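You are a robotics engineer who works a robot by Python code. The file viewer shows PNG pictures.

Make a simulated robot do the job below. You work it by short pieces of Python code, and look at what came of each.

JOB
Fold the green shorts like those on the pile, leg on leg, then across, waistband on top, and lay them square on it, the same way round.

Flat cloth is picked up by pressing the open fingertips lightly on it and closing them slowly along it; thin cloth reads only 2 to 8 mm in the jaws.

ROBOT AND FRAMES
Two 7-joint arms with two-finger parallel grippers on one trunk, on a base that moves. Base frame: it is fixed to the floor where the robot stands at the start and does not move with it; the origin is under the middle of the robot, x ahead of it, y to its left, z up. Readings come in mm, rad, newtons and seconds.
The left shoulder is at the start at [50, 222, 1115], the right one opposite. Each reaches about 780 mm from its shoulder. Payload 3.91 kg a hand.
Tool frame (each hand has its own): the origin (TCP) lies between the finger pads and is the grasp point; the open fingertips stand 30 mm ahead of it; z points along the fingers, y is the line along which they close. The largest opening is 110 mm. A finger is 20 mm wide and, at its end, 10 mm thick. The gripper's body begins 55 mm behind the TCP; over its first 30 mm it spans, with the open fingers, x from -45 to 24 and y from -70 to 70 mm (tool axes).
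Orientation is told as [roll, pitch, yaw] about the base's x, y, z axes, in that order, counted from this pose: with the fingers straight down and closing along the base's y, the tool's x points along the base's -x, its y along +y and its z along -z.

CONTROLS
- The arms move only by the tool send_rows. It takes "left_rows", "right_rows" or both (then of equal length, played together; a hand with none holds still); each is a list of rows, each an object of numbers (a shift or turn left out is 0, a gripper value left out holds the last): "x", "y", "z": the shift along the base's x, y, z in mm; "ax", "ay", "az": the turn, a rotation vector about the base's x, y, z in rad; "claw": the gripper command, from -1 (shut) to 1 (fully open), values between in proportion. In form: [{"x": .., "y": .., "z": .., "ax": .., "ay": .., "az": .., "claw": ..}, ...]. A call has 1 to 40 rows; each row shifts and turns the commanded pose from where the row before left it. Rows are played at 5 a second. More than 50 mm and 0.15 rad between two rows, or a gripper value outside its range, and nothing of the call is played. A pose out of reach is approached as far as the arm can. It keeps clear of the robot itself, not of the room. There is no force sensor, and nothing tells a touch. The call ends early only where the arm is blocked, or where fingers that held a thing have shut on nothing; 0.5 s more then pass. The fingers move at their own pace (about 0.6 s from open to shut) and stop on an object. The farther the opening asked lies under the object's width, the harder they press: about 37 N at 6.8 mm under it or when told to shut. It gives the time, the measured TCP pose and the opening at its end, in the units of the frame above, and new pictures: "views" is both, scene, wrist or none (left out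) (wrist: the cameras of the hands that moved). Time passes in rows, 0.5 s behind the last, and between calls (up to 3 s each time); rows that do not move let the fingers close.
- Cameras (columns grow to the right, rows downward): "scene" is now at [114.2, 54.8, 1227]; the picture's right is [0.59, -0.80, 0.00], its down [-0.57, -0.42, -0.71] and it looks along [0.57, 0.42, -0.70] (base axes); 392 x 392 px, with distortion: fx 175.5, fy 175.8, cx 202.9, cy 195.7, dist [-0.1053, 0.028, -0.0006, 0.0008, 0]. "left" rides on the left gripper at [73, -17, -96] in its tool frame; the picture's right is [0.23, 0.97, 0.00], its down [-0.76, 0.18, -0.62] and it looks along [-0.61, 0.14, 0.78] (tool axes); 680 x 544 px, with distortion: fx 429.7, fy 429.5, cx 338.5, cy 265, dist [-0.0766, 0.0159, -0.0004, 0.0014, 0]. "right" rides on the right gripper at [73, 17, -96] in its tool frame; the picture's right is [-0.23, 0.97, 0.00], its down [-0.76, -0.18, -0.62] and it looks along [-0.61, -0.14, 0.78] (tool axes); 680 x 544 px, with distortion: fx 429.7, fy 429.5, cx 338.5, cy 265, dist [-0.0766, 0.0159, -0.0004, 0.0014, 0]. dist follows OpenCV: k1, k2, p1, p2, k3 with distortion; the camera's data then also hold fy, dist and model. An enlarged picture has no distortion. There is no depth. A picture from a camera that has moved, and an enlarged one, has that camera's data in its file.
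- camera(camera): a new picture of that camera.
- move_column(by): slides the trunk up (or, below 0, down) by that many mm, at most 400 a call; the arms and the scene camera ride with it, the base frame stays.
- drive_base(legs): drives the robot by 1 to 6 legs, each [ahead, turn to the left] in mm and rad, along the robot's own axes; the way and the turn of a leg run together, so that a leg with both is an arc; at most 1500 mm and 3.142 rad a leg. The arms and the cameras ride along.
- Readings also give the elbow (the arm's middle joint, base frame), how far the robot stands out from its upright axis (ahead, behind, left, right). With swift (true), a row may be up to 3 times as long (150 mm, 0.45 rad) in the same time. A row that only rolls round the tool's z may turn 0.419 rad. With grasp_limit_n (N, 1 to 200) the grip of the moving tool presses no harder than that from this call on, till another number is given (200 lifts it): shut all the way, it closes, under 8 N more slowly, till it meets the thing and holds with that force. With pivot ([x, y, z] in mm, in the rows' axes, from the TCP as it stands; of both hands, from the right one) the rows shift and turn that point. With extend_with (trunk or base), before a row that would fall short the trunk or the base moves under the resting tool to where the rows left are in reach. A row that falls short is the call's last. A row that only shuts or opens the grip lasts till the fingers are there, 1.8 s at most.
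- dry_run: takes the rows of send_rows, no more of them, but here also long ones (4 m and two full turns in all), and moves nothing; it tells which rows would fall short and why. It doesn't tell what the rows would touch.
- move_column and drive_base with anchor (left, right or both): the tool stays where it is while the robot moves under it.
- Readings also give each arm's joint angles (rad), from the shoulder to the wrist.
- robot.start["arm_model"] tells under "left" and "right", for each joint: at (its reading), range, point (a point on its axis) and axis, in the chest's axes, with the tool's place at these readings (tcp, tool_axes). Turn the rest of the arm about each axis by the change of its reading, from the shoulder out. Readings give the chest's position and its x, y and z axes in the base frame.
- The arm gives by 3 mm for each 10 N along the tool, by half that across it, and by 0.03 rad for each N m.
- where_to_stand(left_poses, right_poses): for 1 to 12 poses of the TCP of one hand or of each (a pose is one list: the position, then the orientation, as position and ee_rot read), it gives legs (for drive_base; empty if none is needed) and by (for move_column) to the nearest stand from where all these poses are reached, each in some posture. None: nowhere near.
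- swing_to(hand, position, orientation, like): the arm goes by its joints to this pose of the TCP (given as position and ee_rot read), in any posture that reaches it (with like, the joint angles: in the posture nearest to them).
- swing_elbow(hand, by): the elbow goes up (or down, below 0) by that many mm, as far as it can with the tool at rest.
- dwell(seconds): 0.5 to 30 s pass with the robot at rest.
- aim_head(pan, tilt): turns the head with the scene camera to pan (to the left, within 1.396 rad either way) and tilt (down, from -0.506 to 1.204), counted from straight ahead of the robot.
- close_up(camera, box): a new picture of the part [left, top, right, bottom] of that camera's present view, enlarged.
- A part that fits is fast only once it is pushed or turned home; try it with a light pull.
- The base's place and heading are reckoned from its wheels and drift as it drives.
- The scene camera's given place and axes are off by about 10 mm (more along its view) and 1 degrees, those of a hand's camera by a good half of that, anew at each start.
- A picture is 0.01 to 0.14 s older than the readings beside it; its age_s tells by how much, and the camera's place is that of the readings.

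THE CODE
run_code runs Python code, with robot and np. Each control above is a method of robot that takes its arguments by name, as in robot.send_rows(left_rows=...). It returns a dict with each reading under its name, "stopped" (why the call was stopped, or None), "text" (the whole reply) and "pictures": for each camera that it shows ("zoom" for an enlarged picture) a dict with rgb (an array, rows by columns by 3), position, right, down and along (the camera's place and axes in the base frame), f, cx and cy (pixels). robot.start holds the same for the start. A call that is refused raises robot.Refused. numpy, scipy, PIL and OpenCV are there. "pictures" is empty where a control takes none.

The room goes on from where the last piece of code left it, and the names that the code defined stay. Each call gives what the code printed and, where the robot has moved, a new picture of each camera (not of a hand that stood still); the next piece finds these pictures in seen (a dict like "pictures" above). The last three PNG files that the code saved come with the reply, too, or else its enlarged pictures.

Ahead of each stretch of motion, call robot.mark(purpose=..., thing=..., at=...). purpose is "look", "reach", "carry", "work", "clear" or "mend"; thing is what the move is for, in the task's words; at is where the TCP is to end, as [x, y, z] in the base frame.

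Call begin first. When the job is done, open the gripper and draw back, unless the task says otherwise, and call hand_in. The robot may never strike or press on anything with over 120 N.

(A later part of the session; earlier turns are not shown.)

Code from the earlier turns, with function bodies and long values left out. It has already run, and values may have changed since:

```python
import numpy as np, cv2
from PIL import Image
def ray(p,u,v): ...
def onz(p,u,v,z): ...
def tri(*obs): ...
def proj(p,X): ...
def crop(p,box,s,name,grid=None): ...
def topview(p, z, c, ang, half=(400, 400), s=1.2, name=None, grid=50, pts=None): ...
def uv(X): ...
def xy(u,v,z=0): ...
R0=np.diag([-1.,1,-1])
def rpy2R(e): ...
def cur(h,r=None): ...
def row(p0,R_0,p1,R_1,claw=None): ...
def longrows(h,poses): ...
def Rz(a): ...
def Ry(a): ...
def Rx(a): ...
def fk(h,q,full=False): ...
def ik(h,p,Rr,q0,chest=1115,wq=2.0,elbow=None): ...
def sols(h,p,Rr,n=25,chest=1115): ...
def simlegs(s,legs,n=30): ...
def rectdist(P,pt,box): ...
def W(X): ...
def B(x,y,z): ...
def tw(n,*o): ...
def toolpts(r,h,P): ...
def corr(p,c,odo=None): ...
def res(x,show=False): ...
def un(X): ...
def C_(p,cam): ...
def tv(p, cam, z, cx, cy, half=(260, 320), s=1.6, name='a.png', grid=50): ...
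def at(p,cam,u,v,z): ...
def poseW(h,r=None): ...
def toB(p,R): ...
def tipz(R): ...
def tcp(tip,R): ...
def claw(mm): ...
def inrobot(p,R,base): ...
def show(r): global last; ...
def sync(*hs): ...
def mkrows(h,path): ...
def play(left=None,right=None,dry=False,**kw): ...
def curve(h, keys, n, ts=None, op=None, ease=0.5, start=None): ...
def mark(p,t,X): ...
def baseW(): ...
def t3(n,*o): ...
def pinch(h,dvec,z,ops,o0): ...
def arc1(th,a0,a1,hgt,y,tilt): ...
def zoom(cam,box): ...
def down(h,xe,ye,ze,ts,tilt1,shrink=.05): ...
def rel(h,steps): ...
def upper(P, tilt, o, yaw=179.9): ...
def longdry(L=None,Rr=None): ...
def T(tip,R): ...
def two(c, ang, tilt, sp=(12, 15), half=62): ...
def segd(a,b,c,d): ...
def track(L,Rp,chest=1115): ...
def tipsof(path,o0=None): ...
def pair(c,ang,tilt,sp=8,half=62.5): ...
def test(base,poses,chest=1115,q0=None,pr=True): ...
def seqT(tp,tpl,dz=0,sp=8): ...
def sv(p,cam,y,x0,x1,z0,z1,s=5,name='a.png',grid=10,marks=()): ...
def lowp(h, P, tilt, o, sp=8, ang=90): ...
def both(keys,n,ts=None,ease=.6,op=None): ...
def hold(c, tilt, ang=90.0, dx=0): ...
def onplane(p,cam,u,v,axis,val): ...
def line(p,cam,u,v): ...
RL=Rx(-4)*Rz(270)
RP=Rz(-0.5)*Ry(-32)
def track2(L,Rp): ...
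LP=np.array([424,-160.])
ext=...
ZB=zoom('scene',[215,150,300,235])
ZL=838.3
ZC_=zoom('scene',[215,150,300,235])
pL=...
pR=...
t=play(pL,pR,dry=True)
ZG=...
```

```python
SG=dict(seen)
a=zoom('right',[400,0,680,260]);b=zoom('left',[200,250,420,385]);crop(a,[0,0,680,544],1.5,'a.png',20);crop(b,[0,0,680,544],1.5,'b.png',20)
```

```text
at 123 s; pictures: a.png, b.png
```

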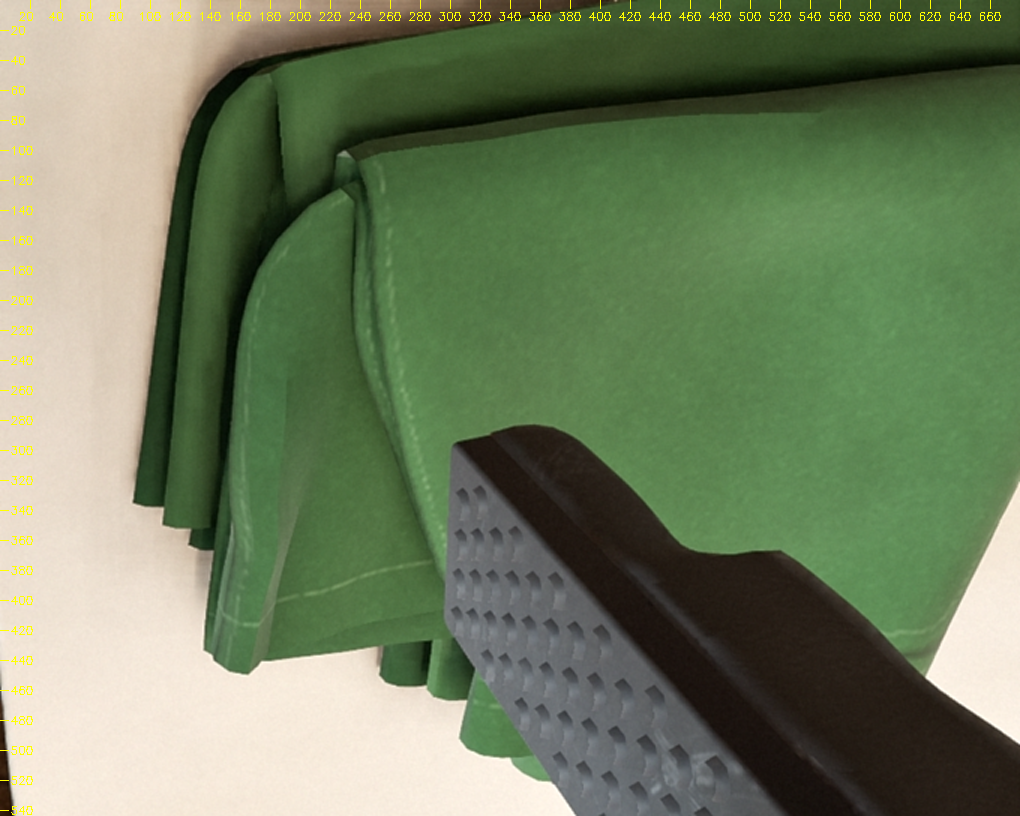

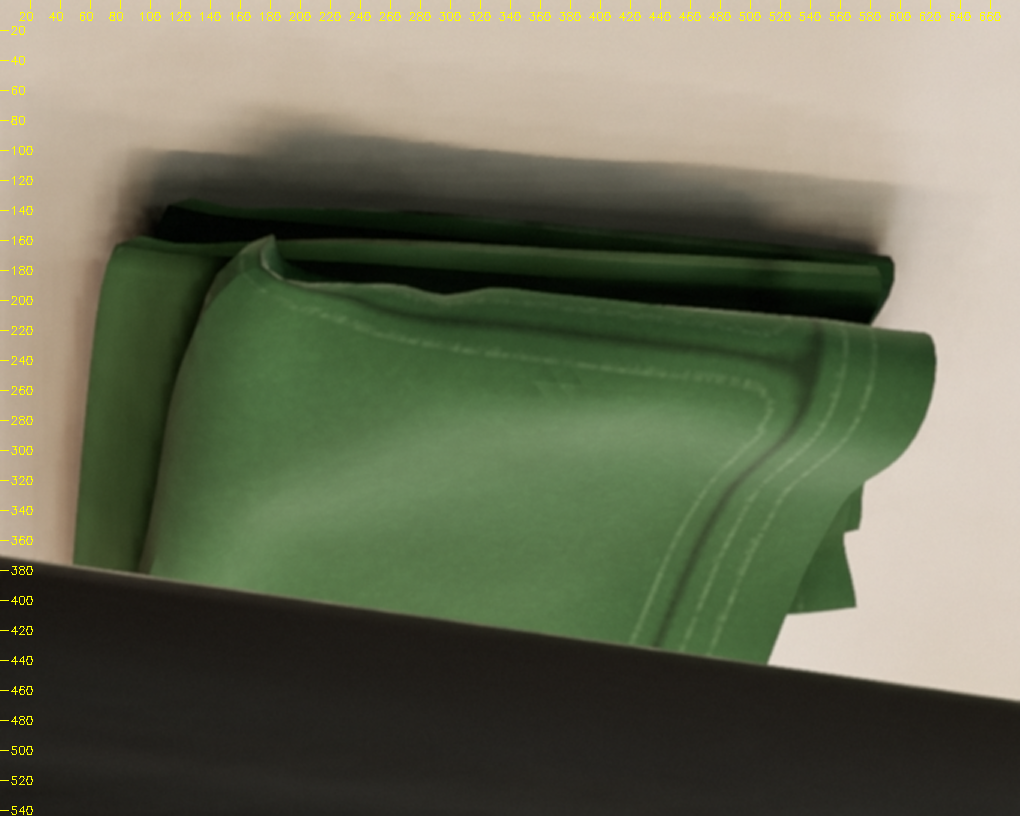

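```python
print('pile')
t3(' fold L',(b,'left',78,164),(ZG,'scene',74,297))
t3(' waist L',(b,'left',585,180),(ZG,'scene',50,102))
t3(' fold R',(a,'right',180,50),(ZG,'scene',335,302))
print(' hem',at(a,'right',109,350,818))
print('shorts')
t3(' fold L',(b,'left',182,157),(ZG,'scene',53,250))
t3(' fold R',(a,'right',238,104),(ZG,'scene',319,268))
t3(' waist L',(b,'left',623,245),(ZG,'scene',62,68))
t3(' hem ear',(a,'right',155,448),(ZG,'scene',312,118))
t3(' low waist tip',(b,'left',571,404),(ZG,'scene',170,66))
print(' waist R',at(ZG,'scene',214,77,860),' low hem',at(a,'right',136,433,830))
def ln(p,cam,u,v):
    return line(p,cam,u,v)
print(ln(ZG,'scene',300,277),ln(ZG,'scene',180,271),ln(ZG,'scene',90,263))
print(ln(a,'right',300,87),ln(a,'right',520,59),ln(b,'left',110,290))
```

```text
pile
 fold L [348.3 -86.4 826.5] [0.7, 0.7]
 waist L [519.8 -82.  821.9] [2.0, 2.0]
 fold R [ 349.  -260.1  821.7] [0.5, 0.5]
 hem [ 454.5 -281.   818. ]
shorts
 fold L [379.5 -73.7 833.9] [1.0, 1.0]
 fold R [ 362.4 -245.9  841. ] [0.8, 0.8]
 waist L [530.5 -88.9 847. ] [3.2, 3.2]
 hem ear [ 482.9 -267.9  849.2] [0.3, 0.3]
 low waist tip [ 536.5 -173.3  846.2] [0.9, 0.9]
 waist R [ 513.4 -199.2  860. ]  low hem [ 488.3 -271.7  830. ]
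[array([ 362.6, -237.4,  830. ]), array([ 358.3, -233.3,  838. ]), array([ 354. , -229.3,  846. ])] [array([ 366.9, -158.6,  830. ]), array([ 362.5, -155.9,  838. ]), array([ 358.1, -153.3,  846. ])] [array([372.8, -99.1, 830. ]), array([368.3, -97.5, 838. ]), array([363.8, -95.9, 846. ])]
[array([ 363. , -223.9,  830. ]), array([ 360.5, -226.9,  838. ]), array([ 358. , -229.9,  846. ])] [array([ 364.7, -157.8,  830. ]), array([ 362.2, -162.6,  838. ]), array([ 359.6, -167.4,  846. ])] [array([ 361.9, -139.2,  830. ]), array([ 361.5, -130.4,  838. ]), array([ 361.2, -121.6,  846. ])]
at 123 s; pictures: none, as the robot has not moved
```

Request:
hand_in()

```text
Handed in.
```

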